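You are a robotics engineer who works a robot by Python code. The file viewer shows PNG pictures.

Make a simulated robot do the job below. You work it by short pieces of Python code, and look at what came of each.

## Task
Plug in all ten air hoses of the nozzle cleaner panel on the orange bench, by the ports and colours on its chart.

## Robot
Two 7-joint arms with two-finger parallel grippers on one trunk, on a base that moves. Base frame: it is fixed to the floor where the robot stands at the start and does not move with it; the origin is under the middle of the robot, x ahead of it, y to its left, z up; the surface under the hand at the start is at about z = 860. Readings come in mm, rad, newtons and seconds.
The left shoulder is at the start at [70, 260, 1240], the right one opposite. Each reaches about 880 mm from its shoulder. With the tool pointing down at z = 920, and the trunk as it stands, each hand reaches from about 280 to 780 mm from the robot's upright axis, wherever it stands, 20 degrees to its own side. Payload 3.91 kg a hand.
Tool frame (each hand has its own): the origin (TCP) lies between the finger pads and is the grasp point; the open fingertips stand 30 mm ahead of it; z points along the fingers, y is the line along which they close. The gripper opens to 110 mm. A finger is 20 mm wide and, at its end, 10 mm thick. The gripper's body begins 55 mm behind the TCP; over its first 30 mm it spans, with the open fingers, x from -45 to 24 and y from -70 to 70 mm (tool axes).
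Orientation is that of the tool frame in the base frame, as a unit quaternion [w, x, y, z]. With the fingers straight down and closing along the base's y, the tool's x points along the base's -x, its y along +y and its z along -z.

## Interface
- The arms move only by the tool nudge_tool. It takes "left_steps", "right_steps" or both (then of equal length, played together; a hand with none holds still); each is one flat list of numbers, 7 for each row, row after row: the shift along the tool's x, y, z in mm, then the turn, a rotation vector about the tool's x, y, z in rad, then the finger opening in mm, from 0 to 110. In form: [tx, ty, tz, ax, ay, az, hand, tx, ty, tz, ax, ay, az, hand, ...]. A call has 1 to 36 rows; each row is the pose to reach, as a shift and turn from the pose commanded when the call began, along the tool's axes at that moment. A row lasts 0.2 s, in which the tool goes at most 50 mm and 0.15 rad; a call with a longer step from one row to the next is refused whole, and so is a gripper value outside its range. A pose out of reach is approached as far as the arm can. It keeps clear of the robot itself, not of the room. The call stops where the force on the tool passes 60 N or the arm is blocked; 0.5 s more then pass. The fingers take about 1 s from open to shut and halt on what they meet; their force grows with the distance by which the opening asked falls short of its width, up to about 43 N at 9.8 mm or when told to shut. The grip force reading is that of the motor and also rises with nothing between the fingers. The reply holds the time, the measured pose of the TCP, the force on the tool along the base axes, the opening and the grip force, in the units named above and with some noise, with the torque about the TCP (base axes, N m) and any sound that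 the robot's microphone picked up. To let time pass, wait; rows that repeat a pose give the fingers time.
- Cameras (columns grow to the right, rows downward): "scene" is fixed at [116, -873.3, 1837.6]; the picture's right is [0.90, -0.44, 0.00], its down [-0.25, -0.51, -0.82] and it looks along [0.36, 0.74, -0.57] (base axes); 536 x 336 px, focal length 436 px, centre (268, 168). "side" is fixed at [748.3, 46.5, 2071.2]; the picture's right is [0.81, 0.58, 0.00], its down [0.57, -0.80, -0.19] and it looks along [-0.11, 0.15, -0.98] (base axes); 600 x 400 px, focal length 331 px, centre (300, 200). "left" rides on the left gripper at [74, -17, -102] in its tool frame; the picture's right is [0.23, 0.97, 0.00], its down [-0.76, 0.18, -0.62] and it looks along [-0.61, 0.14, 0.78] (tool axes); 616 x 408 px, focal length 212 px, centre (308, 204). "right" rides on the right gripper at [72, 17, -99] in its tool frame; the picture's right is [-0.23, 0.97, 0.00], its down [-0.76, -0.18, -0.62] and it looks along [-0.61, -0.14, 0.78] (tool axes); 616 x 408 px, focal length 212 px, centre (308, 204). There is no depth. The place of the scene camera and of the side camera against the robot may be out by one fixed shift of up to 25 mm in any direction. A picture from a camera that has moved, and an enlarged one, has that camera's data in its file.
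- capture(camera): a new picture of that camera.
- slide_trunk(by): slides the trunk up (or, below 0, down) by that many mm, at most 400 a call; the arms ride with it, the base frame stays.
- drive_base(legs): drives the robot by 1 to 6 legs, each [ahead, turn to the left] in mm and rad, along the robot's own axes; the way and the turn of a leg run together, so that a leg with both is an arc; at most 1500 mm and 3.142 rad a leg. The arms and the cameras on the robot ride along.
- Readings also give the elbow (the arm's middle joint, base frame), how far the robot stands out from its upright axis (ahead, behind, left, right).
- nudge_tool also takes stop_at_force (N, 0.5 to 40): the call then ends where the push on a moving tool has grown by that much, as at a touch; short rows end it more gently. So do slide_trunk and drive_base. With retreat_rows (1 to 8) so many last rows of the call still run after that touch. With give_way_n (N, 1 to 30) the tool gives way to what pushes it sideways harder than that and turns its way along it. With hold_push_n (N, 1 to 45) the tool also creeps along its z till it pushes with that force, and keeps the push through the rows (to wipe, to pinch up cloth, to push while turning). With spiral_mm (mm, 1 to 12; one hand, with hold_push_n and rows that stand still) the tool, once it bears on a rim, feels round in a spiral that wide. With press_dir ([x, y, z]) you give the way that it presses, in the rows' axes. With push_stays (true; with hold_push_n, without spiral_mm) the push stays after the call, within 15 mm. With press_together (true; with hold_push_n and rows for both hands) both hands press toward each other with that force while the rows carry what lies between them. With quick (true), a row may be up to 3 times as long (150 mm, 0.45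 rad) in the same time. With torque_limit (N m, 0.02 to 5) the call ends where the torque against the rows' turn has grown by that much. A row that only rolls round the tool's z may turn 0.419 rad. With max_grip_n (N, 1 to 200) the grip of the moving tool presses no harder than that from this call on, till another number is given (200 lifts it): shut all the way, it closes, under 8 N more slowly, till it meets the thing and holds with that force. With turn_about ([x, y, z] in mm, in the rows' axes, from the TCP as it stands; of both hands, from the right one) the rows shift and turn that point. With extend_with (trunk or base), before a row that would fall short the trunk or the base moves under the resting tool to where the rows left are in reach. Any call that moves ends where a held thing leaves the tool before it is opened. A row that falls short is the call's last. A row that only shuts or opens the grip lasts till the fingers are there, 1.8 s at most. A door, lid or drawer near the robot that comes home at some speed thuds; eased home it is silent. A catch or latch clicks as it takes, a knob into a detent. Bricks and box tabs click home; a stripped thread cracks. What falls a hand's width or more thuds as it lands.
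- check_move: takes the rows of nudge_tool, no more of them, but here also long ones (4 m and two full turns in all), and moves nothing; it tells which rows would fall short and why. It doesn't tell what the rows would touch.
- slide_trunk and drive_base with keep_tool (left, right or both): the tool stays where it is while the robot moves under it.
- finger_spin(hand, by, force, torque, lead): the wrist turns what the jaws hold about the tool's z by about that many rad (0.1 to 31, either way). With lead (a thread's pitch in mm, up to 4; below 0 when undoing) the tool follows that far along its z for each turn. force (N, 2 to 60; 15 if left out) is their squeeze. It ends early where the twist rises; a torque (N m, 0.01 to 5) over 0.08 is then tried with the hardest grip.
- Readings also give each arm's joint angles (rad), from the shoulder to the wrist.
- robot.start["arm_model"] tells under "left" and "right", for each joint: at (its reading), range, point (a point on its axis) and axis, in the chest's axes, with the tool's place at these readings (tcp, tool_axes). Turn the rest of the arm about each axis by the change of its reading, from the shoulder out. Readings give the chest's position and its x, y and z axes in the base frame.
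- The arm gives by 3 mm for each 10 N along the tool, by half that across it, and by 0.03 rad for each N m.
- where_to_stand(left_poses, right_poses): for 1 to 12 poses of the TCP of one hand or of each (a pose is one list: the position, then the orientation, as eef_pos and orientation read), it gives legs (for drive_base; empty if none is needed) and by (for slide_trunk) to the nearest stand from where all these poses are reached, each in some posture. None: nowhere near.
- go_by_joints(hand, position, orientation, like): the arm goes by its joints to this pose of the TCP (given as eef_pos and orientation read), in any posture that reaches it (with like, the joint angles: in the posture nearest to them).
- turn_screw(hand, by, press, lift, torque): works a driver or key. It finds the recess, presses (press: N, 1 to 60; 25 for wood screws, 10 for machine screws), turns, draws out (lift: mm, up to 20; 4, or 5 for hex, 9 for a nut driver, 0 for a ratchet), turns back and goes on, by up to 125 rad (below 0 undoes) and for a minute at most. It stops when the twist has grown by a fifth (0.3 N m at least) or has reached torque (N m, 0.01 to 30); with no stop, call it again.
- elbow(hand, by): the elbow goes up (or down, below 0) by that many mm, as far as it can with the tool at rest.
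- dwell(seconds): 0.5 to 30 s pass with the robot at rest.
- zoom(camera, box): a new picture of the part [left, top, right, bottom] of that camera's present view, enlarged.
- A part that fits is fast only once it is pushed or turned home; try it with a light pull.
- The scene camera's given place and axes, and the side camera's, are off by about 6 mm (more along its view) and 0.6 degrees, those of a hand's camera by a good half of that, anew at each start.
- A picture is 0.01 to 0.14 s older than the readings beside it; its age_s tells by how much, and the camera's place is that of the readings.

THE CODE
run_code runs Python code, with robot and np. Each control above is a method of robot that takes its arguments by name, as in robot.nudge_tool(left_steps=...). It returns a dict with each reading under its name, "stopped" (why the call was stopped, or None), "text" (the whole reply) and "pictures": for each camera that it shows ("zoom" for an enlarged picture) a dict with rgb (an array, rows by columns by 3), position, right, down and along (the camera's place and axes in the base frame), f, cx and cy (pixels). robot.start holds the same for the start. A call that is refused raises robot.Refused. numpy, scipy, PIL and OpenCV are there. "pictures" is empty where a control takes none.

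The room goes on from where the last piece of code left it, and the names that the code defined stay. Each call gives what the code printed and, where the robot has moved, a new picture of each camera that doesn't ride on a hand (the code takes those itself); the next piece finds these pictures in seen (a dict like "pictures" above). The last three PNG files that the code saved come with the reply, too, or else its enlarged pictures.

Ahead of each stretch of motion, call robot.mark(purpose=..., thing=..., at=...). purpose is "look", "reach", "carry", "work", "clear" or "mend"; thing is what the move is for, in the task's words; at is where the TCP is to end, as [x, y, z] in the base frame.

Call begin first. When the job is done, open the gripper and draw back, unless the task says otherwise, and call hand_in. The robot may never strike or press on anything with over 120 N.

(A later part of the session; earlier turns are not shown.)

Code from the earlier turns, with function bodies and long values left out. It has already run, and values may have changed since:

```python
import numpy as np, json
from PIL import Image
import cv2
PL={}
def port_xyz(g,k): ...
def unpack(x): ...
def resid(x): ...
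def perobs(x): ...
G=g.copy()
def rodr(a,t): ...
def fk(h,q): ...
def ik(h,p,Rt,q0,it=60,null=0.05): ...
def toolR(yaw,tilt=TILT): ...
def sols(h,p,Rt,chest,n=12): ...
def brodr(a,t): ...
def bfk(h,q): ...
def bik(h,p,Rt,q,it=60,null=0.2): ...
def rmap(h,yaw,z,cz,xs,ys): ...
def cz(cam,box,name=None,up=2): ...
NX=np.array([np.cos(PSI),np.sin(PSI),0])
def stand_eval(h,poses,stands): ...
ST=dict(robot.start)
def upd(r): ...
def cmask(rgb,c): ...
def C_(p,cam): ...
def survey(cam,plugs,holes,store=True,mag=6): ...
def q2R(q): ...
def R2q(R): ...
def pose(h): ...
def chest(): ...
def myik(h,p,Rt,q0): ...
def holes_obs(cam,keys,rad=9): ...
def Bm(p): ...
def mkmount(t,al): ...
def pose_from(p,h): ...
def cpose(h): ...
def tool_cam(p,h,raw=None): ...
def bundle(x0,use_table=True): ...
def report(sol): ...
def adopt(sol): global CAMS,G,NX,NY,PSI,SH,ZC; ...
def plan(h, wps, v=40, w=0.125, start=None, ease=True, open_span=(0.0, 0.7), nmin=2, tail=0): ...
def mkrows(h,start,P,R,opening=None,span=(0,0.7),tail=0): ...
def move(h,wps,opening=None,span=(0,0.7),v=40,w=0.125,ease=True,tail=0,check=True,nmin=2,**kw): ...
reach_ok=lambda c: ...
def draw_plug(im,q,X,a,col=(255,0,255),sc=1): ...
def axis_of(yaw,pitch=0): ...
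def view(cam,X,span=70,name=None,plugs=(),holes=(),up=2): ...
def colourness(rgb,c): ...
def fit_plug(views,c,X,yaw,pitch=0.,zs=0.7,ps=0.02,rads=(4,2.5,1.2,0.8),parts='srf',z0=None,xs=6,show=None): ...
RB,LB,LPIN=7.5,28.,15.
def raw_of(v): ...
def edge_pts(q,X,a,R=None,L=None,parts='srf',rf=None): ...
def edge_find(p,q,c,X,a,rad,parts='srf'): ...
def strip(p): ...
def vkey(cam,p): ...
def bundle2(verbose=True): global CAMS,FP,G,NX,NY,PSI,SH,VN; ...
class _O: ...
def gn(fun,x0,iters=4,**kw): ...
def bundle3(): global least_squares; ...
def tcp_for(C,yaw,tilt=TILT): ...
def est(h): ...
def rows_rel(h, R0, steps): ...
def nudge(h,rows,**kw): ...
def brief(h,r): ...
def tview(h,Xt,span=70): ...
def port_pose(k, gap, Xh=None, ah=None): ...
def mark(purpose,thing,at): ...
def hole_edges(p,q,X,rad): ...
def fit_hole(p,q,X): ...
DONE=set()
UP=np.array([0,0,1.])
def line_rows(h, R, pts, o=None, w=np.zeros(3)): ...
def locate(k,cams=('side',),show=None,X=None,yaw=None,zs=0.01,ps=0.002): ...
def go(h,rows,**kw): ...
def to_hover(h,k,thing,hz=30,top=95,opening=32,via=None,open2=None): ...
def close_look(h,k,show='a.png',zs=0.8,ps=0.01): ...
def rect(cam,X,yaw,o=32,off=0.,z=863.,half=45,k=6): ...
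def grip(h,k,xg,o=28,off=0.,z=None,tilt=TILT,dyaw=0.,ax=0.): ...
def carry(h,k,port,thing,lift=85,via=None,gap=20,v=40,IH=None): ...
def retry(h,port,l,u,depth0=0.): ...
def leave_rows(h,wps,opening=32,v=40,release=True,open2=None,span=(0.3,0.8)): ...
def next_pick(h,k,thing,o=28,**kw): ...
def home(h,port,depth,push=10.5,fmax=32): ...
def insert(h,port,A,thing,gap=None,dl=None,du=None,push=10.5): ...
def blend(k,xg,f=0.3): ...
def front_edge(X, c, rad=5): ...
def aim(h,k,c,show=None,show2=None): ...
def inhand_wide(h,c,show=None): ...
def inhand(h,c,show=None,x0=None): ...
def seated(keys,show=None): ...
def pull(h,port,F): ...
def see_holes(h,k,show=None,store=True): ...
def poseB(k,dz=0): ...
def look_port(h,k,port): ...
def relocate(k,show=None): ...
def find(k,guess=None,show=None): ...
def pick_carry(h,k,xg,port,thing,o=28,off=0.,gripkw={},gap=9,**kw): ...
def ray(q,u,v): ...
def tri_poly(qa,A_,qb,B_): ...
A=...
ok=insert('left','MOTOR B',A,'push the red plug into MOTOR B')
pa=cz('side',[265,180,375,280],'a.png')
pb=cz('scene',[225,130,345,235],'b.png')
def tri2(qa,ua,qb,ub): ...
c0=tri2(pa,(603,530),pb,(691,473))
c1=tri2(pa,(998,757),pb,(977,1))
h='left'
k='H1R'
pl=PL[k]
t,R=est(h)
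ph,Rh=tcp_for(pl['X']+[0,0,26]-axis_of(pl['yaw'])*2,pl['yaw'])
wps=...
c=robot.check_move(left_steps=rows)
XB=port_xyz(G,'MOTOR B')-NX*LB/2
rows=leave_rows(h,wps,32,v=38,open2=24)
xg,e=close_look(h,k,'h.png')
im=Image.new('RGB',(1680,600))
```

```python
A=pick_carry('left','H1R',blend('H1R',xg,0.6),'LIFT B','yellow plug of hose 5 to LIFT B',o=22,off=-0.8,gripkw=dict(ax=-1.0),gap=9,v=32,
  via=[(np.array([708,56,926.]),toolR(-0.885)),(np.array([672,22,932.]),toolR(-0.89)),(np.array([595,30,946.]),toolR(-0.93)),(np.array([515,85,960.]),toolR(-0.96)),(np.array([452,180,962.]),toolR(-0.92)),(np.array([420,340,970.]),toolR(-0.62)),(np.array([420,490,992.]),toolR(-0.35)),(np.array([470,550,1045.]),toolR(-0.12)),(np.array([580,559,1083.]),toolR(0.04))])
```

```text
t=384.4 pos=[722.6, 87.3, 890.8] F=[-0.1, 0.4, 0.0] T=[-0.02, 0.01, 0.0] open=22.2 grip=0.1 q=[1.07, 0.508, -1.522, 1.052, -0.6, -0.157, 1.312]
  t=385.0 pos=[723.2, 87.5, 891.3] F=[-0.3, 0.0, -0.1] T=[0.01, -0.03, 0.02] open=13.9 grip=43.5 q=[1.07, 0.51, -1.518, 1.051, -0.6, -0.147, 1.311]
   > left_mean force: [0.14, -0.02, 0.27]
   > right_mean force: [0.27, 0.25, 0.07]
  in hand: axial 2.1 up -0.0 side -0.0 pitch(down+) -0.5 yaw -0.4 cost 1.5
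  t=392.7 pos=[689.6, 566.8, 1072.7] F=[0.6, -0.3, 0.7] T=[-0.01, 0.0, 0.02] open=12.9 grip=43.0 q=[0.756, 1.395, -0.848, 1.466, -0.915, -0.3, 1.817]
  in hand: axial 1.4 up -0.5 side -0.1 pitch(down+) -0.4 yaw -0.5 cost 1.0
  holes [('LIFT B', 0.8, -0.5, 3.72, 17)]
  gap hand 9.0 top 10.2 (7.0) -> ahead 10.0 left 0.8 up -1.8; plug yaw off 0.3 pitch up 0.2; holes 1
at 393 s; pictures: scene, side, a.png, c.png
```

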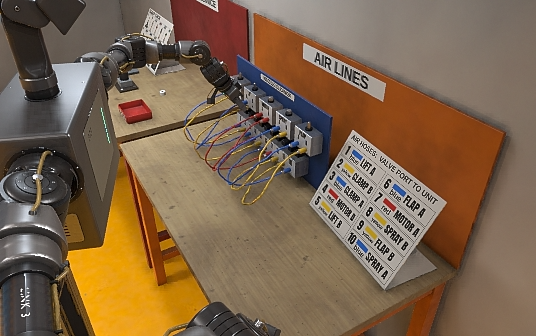

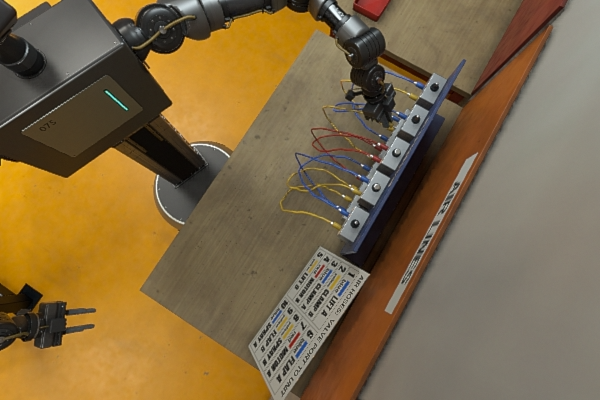

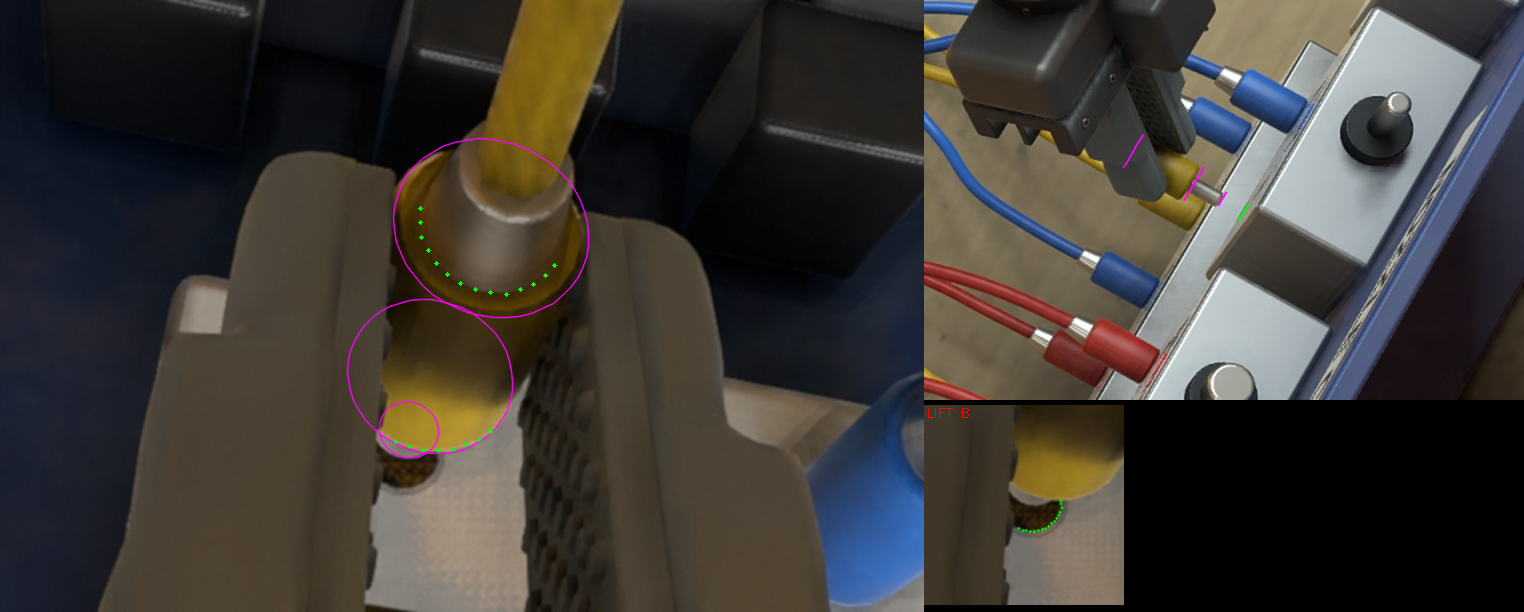

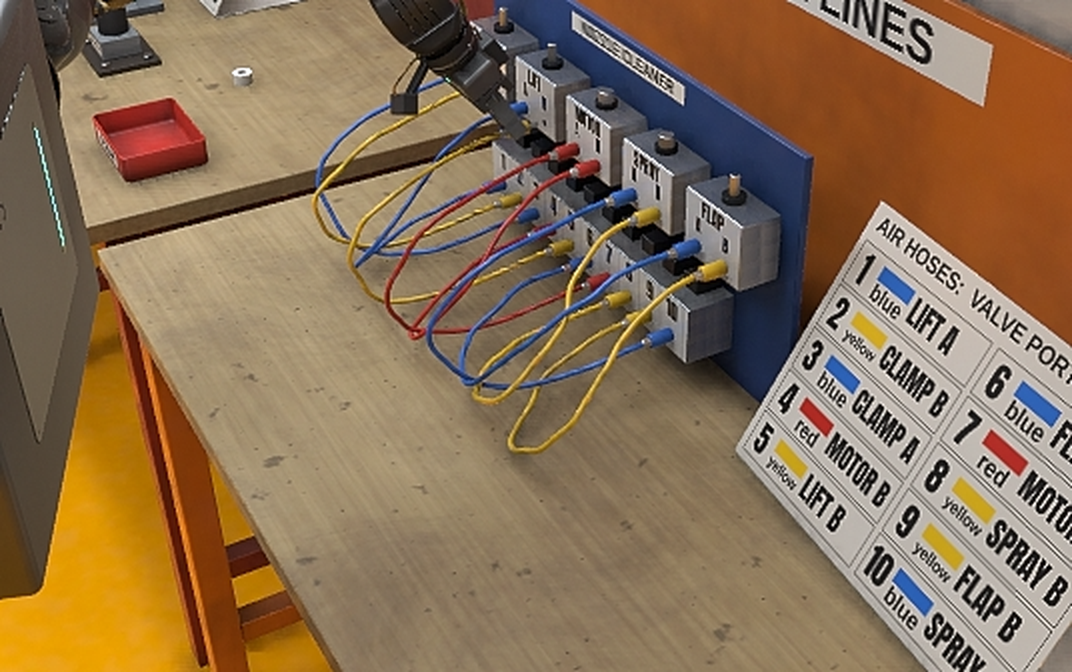

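```python
ok=insert('left','LIFT B',A,'push the yellow plug into LIFT B')
print(ok)
XB=port_xyz(G,'LIFT B')-NX*LB/2
view('side',XB,50,'c.png',[(XB,NX)],[],up=2);print(front_edge(port_xyz(G,'LIFT B'),'yellow'))
seated(['3','4','5','6','7','8','9','10','CLAMP A','CLAMP B','MOTOR A','MOTOR B','SPRAY A','SPRAY B','FLAP A','FLAP B'],'a.png')
```

```text
t=394.5 pos=[704.1, 569.2, 1072.4] F=[-3.7, -1.9, -0.9] T=[-0.06, 0.09, -0.02] open=12.9 grip=42.6 q=[0.794, 1.349, -0.843, 1.382, -0.942, -0.298, 1.761]
  depth 4.5 F -3.8 side -1.6
  t=396.3 pos=[712.7, 570.8, 1072.3] F=[-18.6, -3.5, 0.2] T=[-0.12, 0.28, -0.05] open=12.9 grip=43.5 q=[0.841, 1.3, -0.84, 1.299, -0.981, -0.3, 1.707]
   > heard: snap
  pressed 9.2 F -18.8 snap True
  t=397.5 pos=[713.4, 569.9, 1072.0] F=[4.5, 0.8, 1.1] T=[0.03, -0.15, 0.05] open=12.9 grip=43.3 q=[0.803, 1.332, -0.834, 1.353, -0.937, -0.302, 1.74]
  pulled F 4.5 came -0.2
True
(np.float64(-0.5500000000000229), np.float64(7.692603797942377))
  3: out 0.1 side 0.5 e 0.12
  4: out 0.5 side -0.2 e 0.13
  5: out 0.0 side -0.2 e 0.14
  6: out 0.2 side -0.1 e 0.10
  7: out -0.6 side -0.5 e 0.34
  8: out 0.3 side -0.4 e 0.17
  9: out 0.4 side -0.7 e 0.13
  10: out 0.2 side -0.6 e 0.11
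  CLAMP A: out 0.4 side 1.5 e 0.20
  CLAMP B: out 0.4 side 1.1 e 0.17
  MOTOR A: out 0.3 side -0.2 e 0.13
  MOTOR B: out 0.4 side -0.6 e 0.13
  SPRAY A: out 0.3 side -1.0 e 0.13
  SPRAY B: out 0.6 side -1.7 e 0.16
  FLAP A: out 0.3 side -1.3 e 0.09
  FLAP B: out 0.6 side -1.9 e 0.14
at 397 s; pictures: scene, side, c.png, a.png
```

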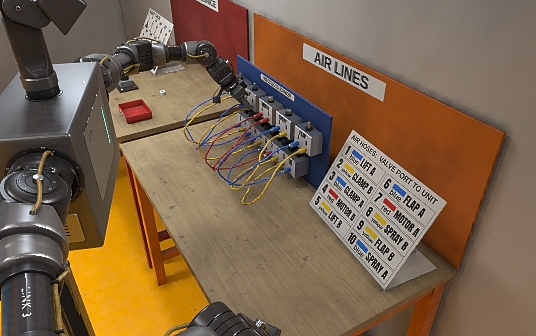

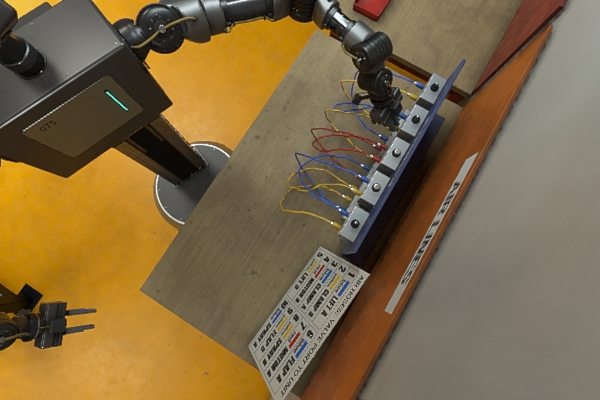

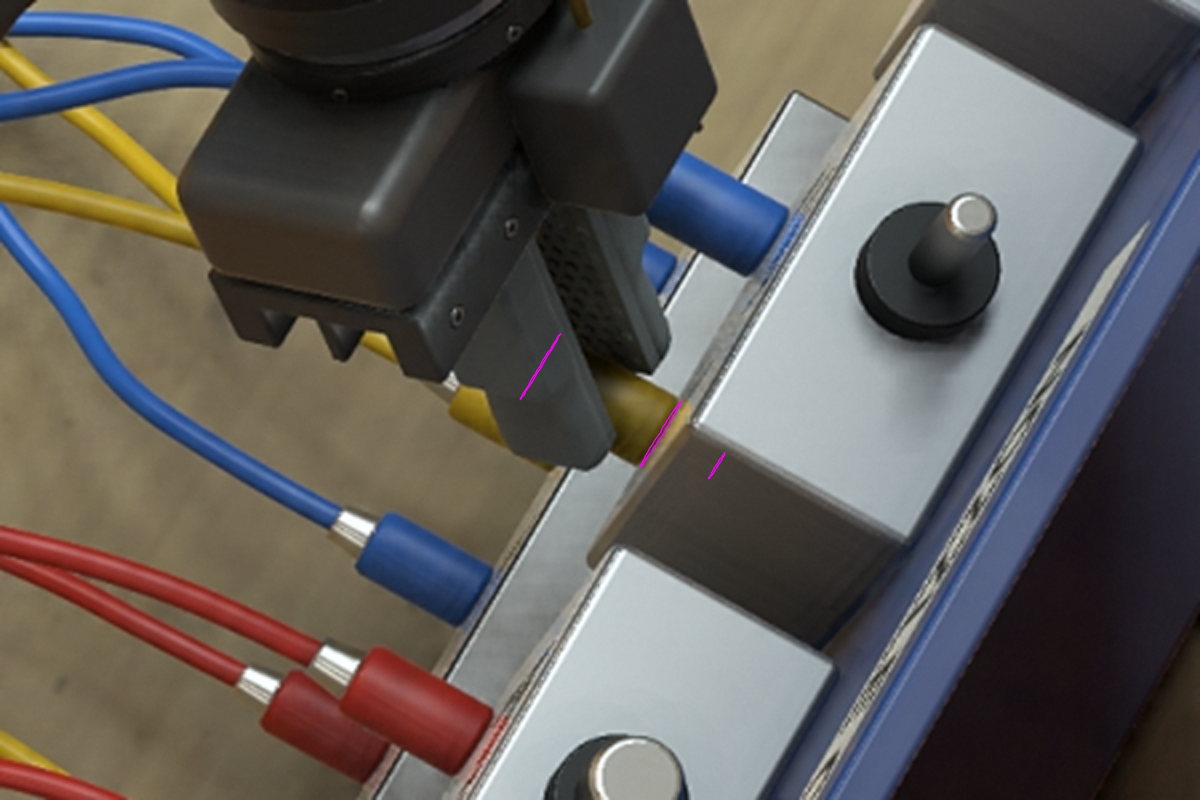

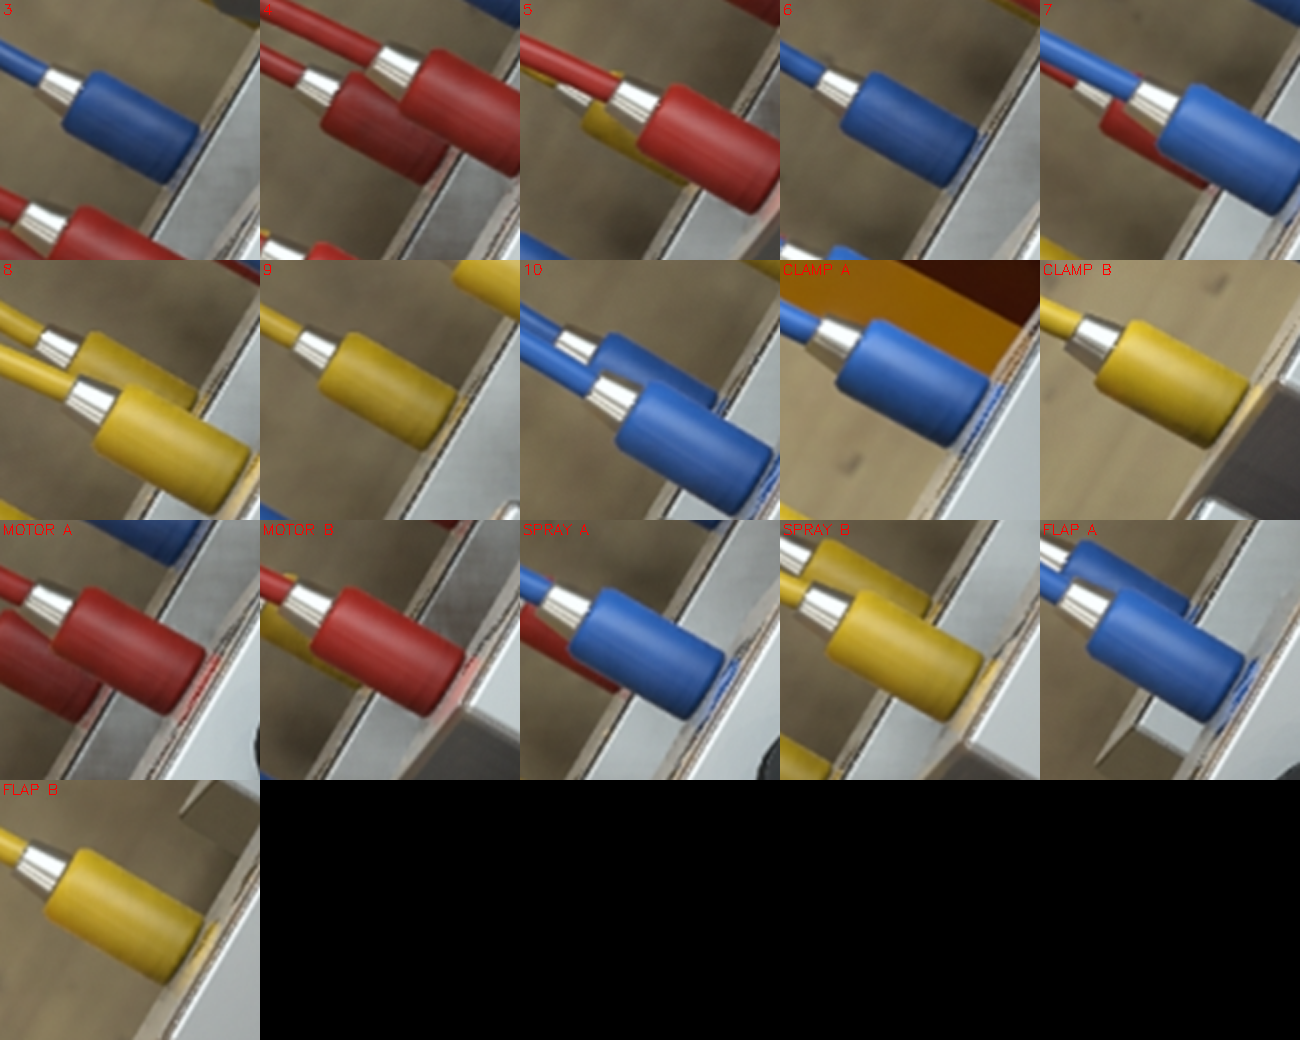

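```python
t,R=est('left');pe=np.array([440,545,1150.])
rows=leave_rows('left',[(t-NX*28+UP*32,R),(np.array([580,558,1140.]),R),(pe,R)],32,v=38,open2=60,span=(0.4,0.95))
c=robot.check_move(left_steps=rows);print(c['text'][:200])
if reach_ok(c):
    mark('clear','let go of the last plug and draw back',pe);nudge('left',rows)
    seated([str(i) for i in range(1,11)]+['CLAMP A','CLAMP B','LIFT A','LIFT B','MOTOR A','MOTOR B','SPRAY A','SPRAY B','FLAP A','FLAP B'],'a.png')
    cz('side',[265,55,445,245],'b.png');cz('scene',[175,65,335,210],'c.png')
```

```text
every row is in reach
  t=400.7 pos=[440.1, 544.6, 1151.0] F=[-0.5, 0.3, -0.5] T=[-0.02, -0.01, 0.0] open=62.3 grip=0.1 q=[0.819, 2.115, -1.299, 2.374, -0.559, -0.36, 2.133]
  1: out 0.2 side 1.1 e 0.14
  2: out 0.5 side 0.4 e 0.22
  3: out 0.2 side 0.5 e 0.11
  4: out 0.5 side -0.2 e 0.13
  5: out 0.1 side -0.3 e 0.18
  6: out 0.2 side -0.1 e 0.09
  7: out -0.6 side -0.4 e 0.35
  8: out 0.3 side -0.3 e 0.14
  9: out 0.4 side -0.7 e 0.13
  10: out 0.2 side -0.6 e 0.11
  CLAMP A: out 0.4 side 1.6 e 0.20
  CLAMP B: out 0.5 side 1.1 e 0.16
  LIFT A: out 0.5 side 0.4 e 0.12
  LIFT B: out 0.5 side 0.0 e 0.15
  MOTOR A: out 0.3 side -0.2 e 0.10
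  MOTOR B: out 0.4 side -0.6 e 0.12
  SPRAY A: out 0.3 side -1.0 e 0.13
  SPRAY B: out 0.6 side -1.7 e 0.15
  FLAP A: out 0.3 side -1.2 e 0.10
  FLAP B: out 0.6 side -1.8 e 0.14
at 401 s; pictures: scene, side, a.png, b.png, c.png
```

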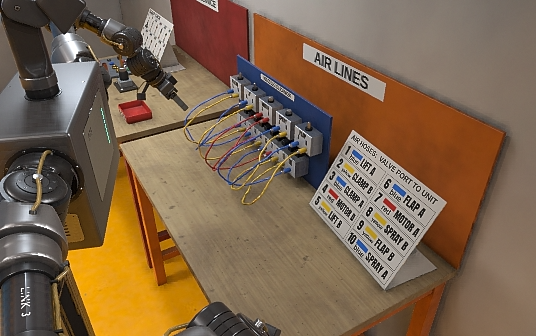

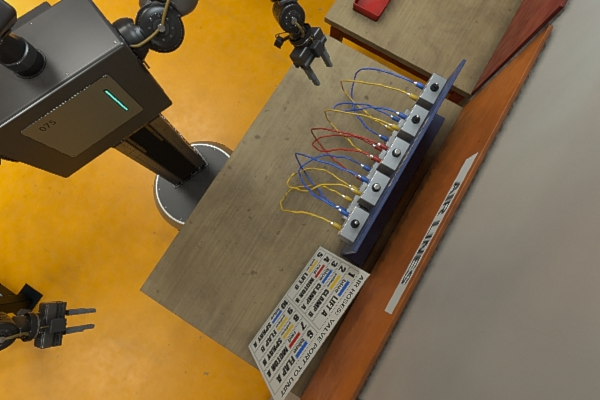

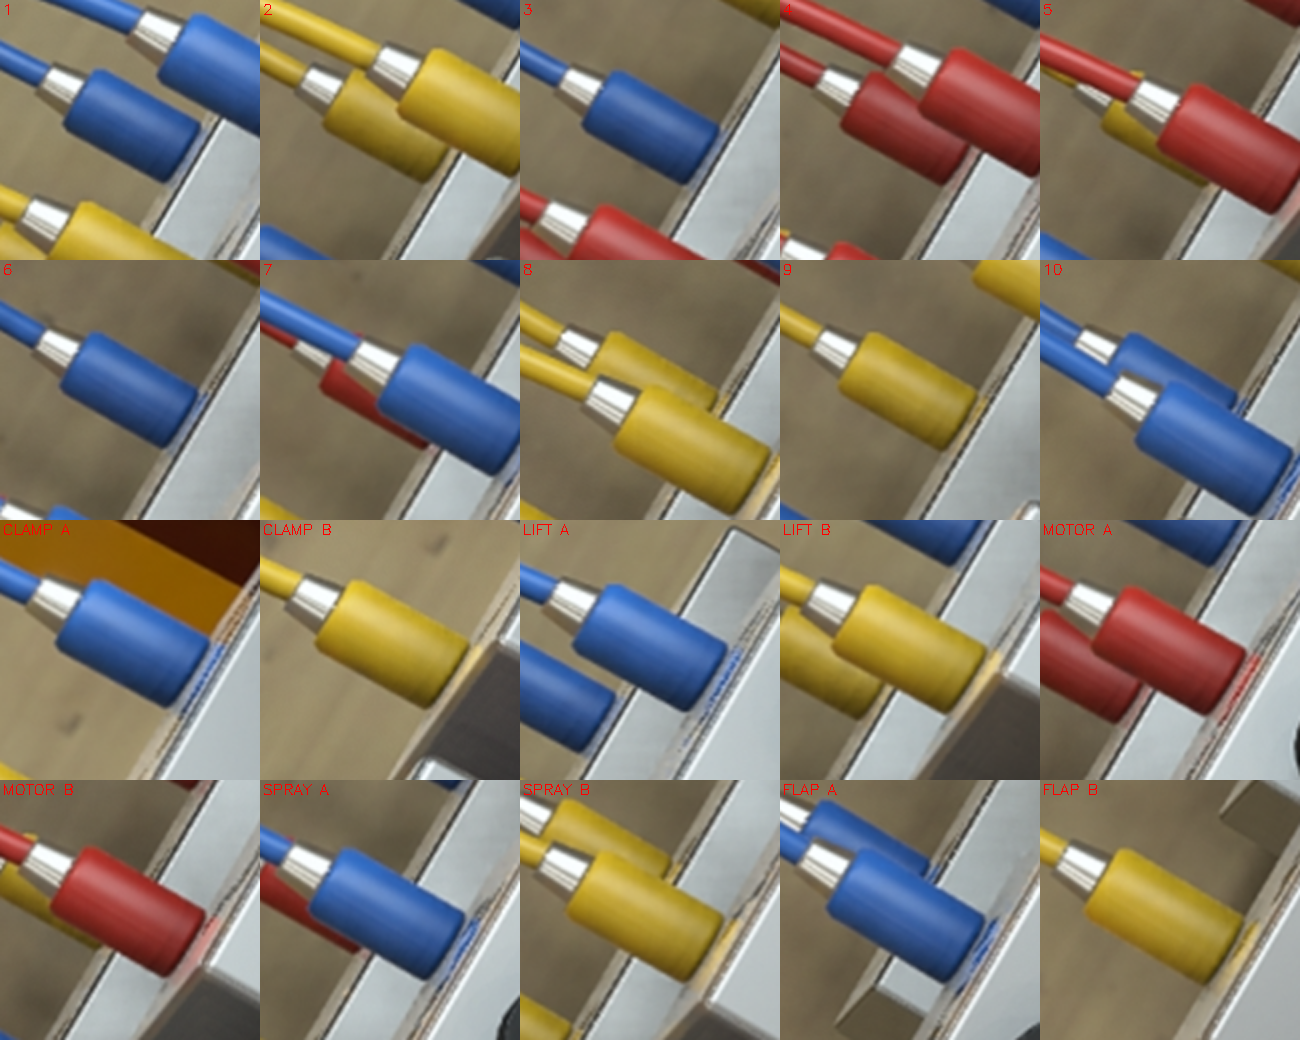

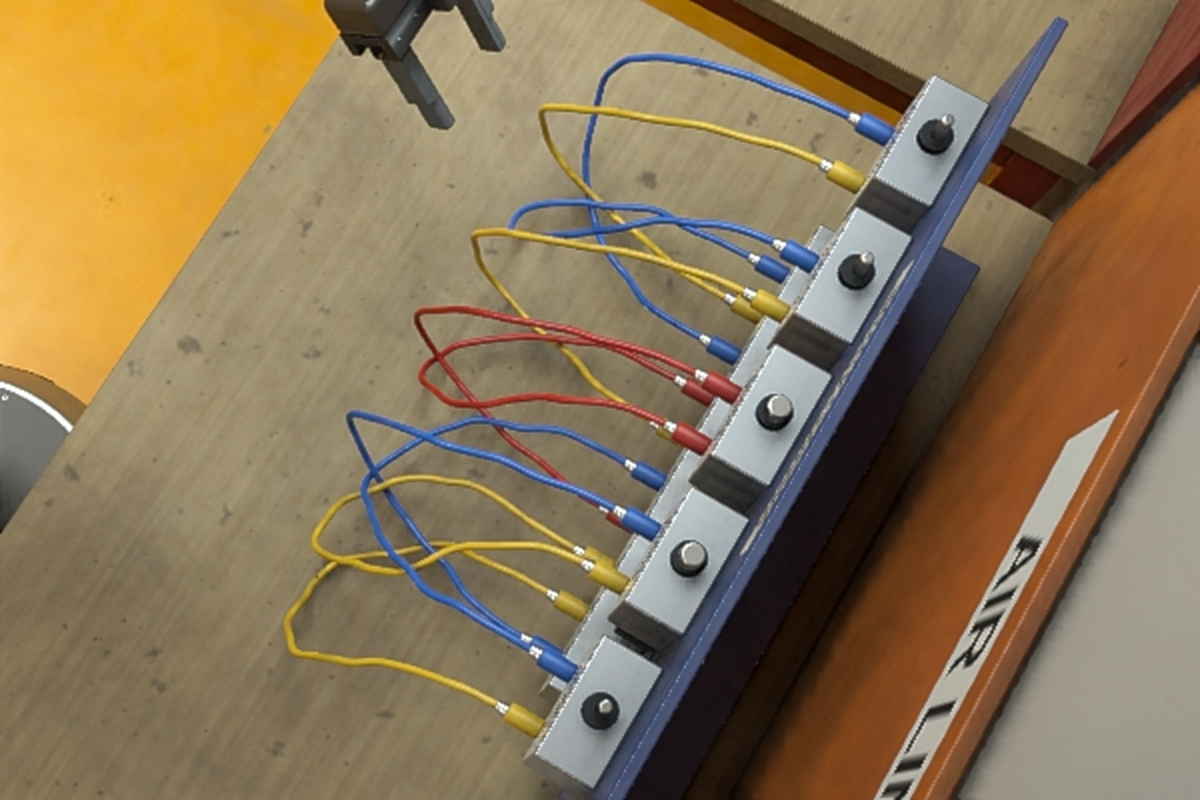

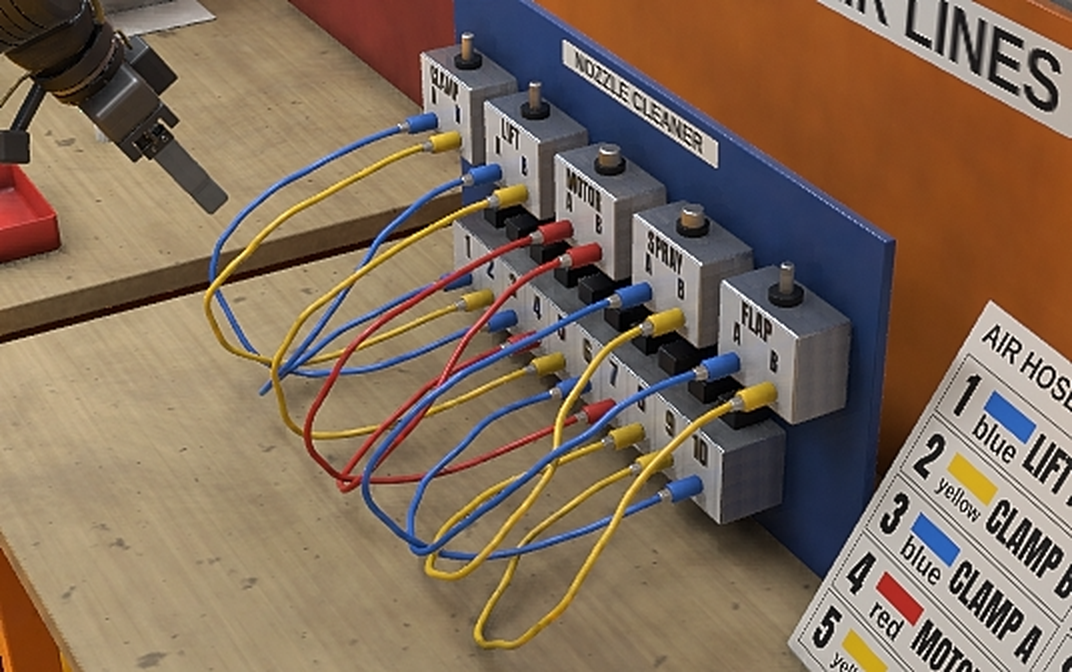

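```python
cz('scene',[300,125,445,295],'a.png')
s0=robot.start['pictures'];rowsI=[]
for cam in('scene','side'):
    now=robot.capture(camera=cam)['pictures'][cam]['rgb'];a0=s0[cam]['rgb']
    d=np.clip(np.abs(cv2.GaussianBlur(now,(3,3),0).astype(int)-cv2.GaussianBlur(a0,(3,3),0).astype(int))*3,0,255).astype(np.uint8)
    r_=np.hstack([a0,now,d]);rowsI.append(cv2.resize(r_,(1800,int(r_.shape[0]*1800/r_.shape[1]))))
Image.fromarray(np.vstack(rowsI)).save('b.png')
print(ST['left_opening'],ST['right_opening'],sorted(DONE),len(DONE))
```

```text
62.3 32.4 ['1', '10', '2', '3', '4', '5', '6', '7', '8', '9', 'CLAMP A', 'CLAMP B', 'FLAP A', 'FLAP B', 'LIFT A', 'LIFT B', 'MOTOR A', 'MOTOR B', 'SPRAY A', 'SPRAY B'] 20
at 401 s; pictures: a.png, b.png
```

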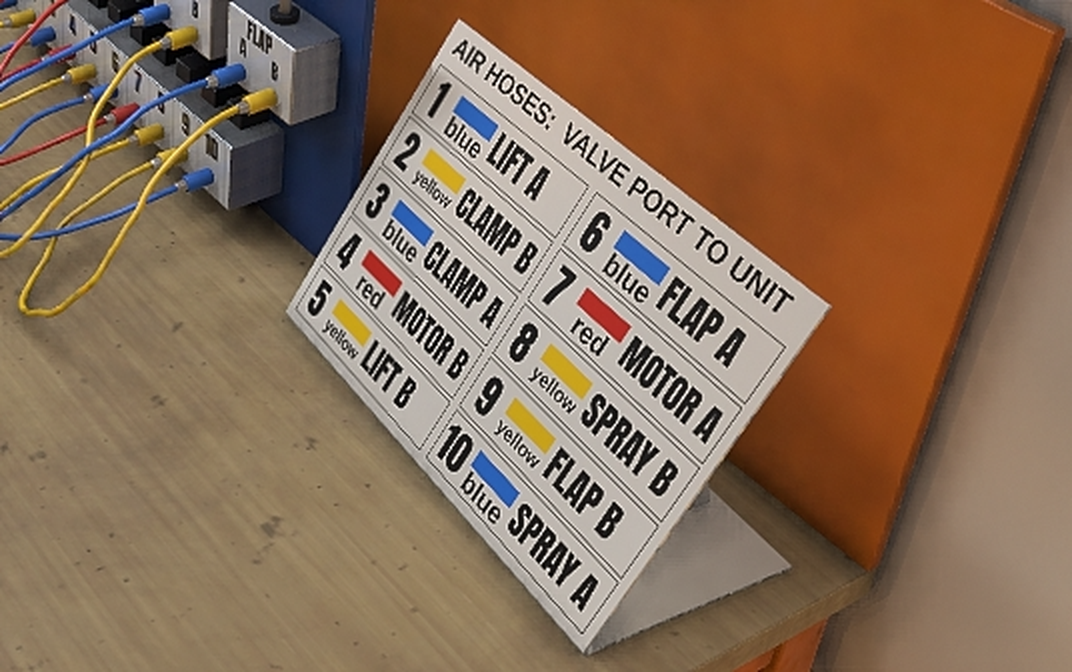

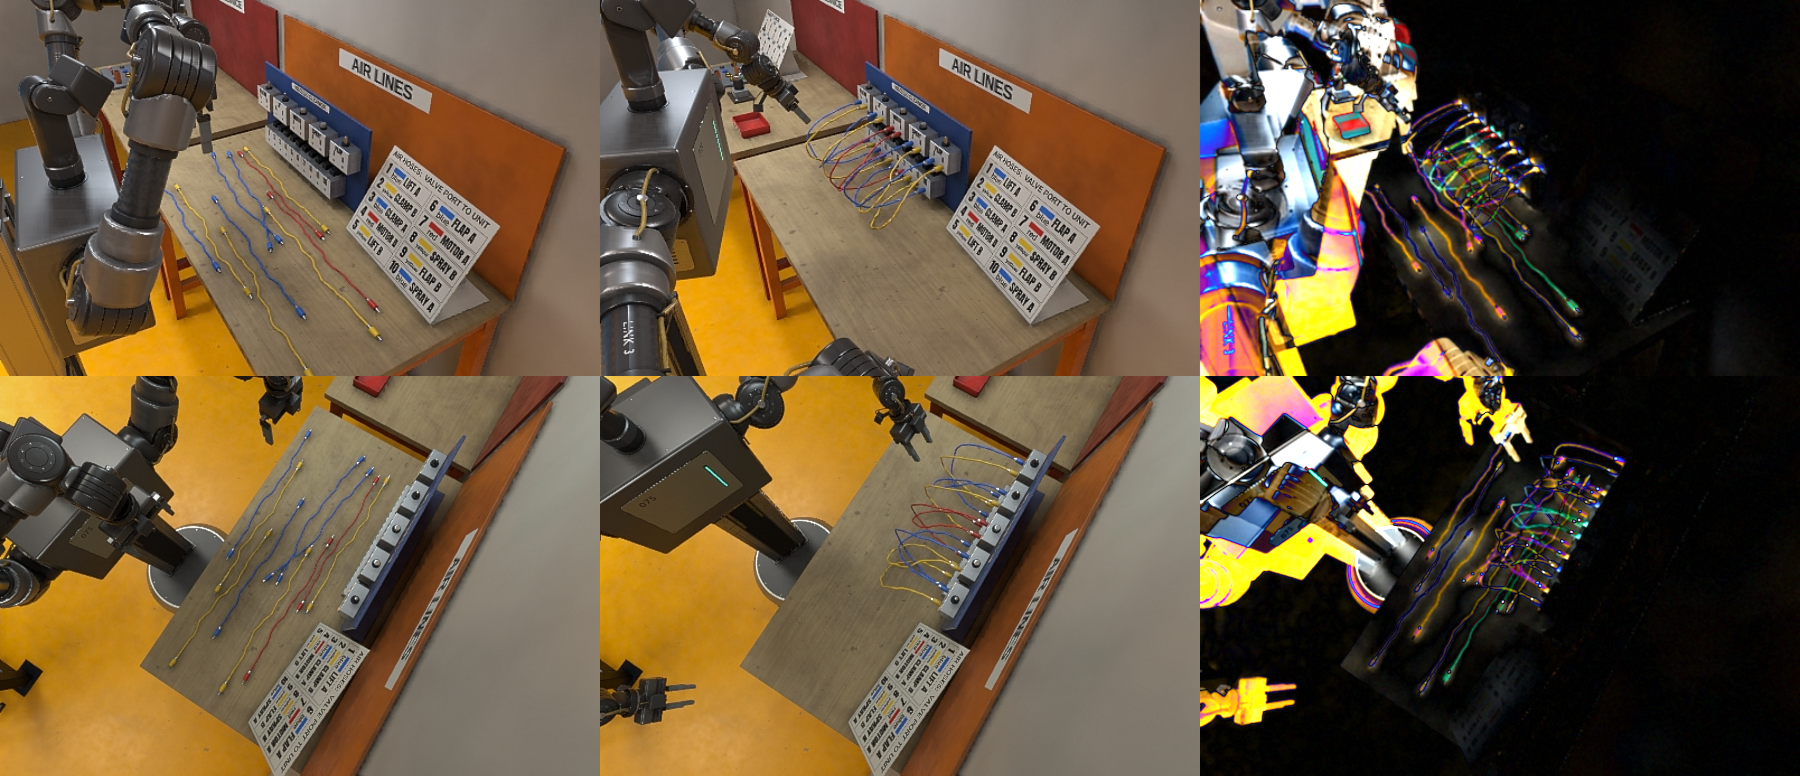

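Request:
hand_in()

```text
Handed in.
```

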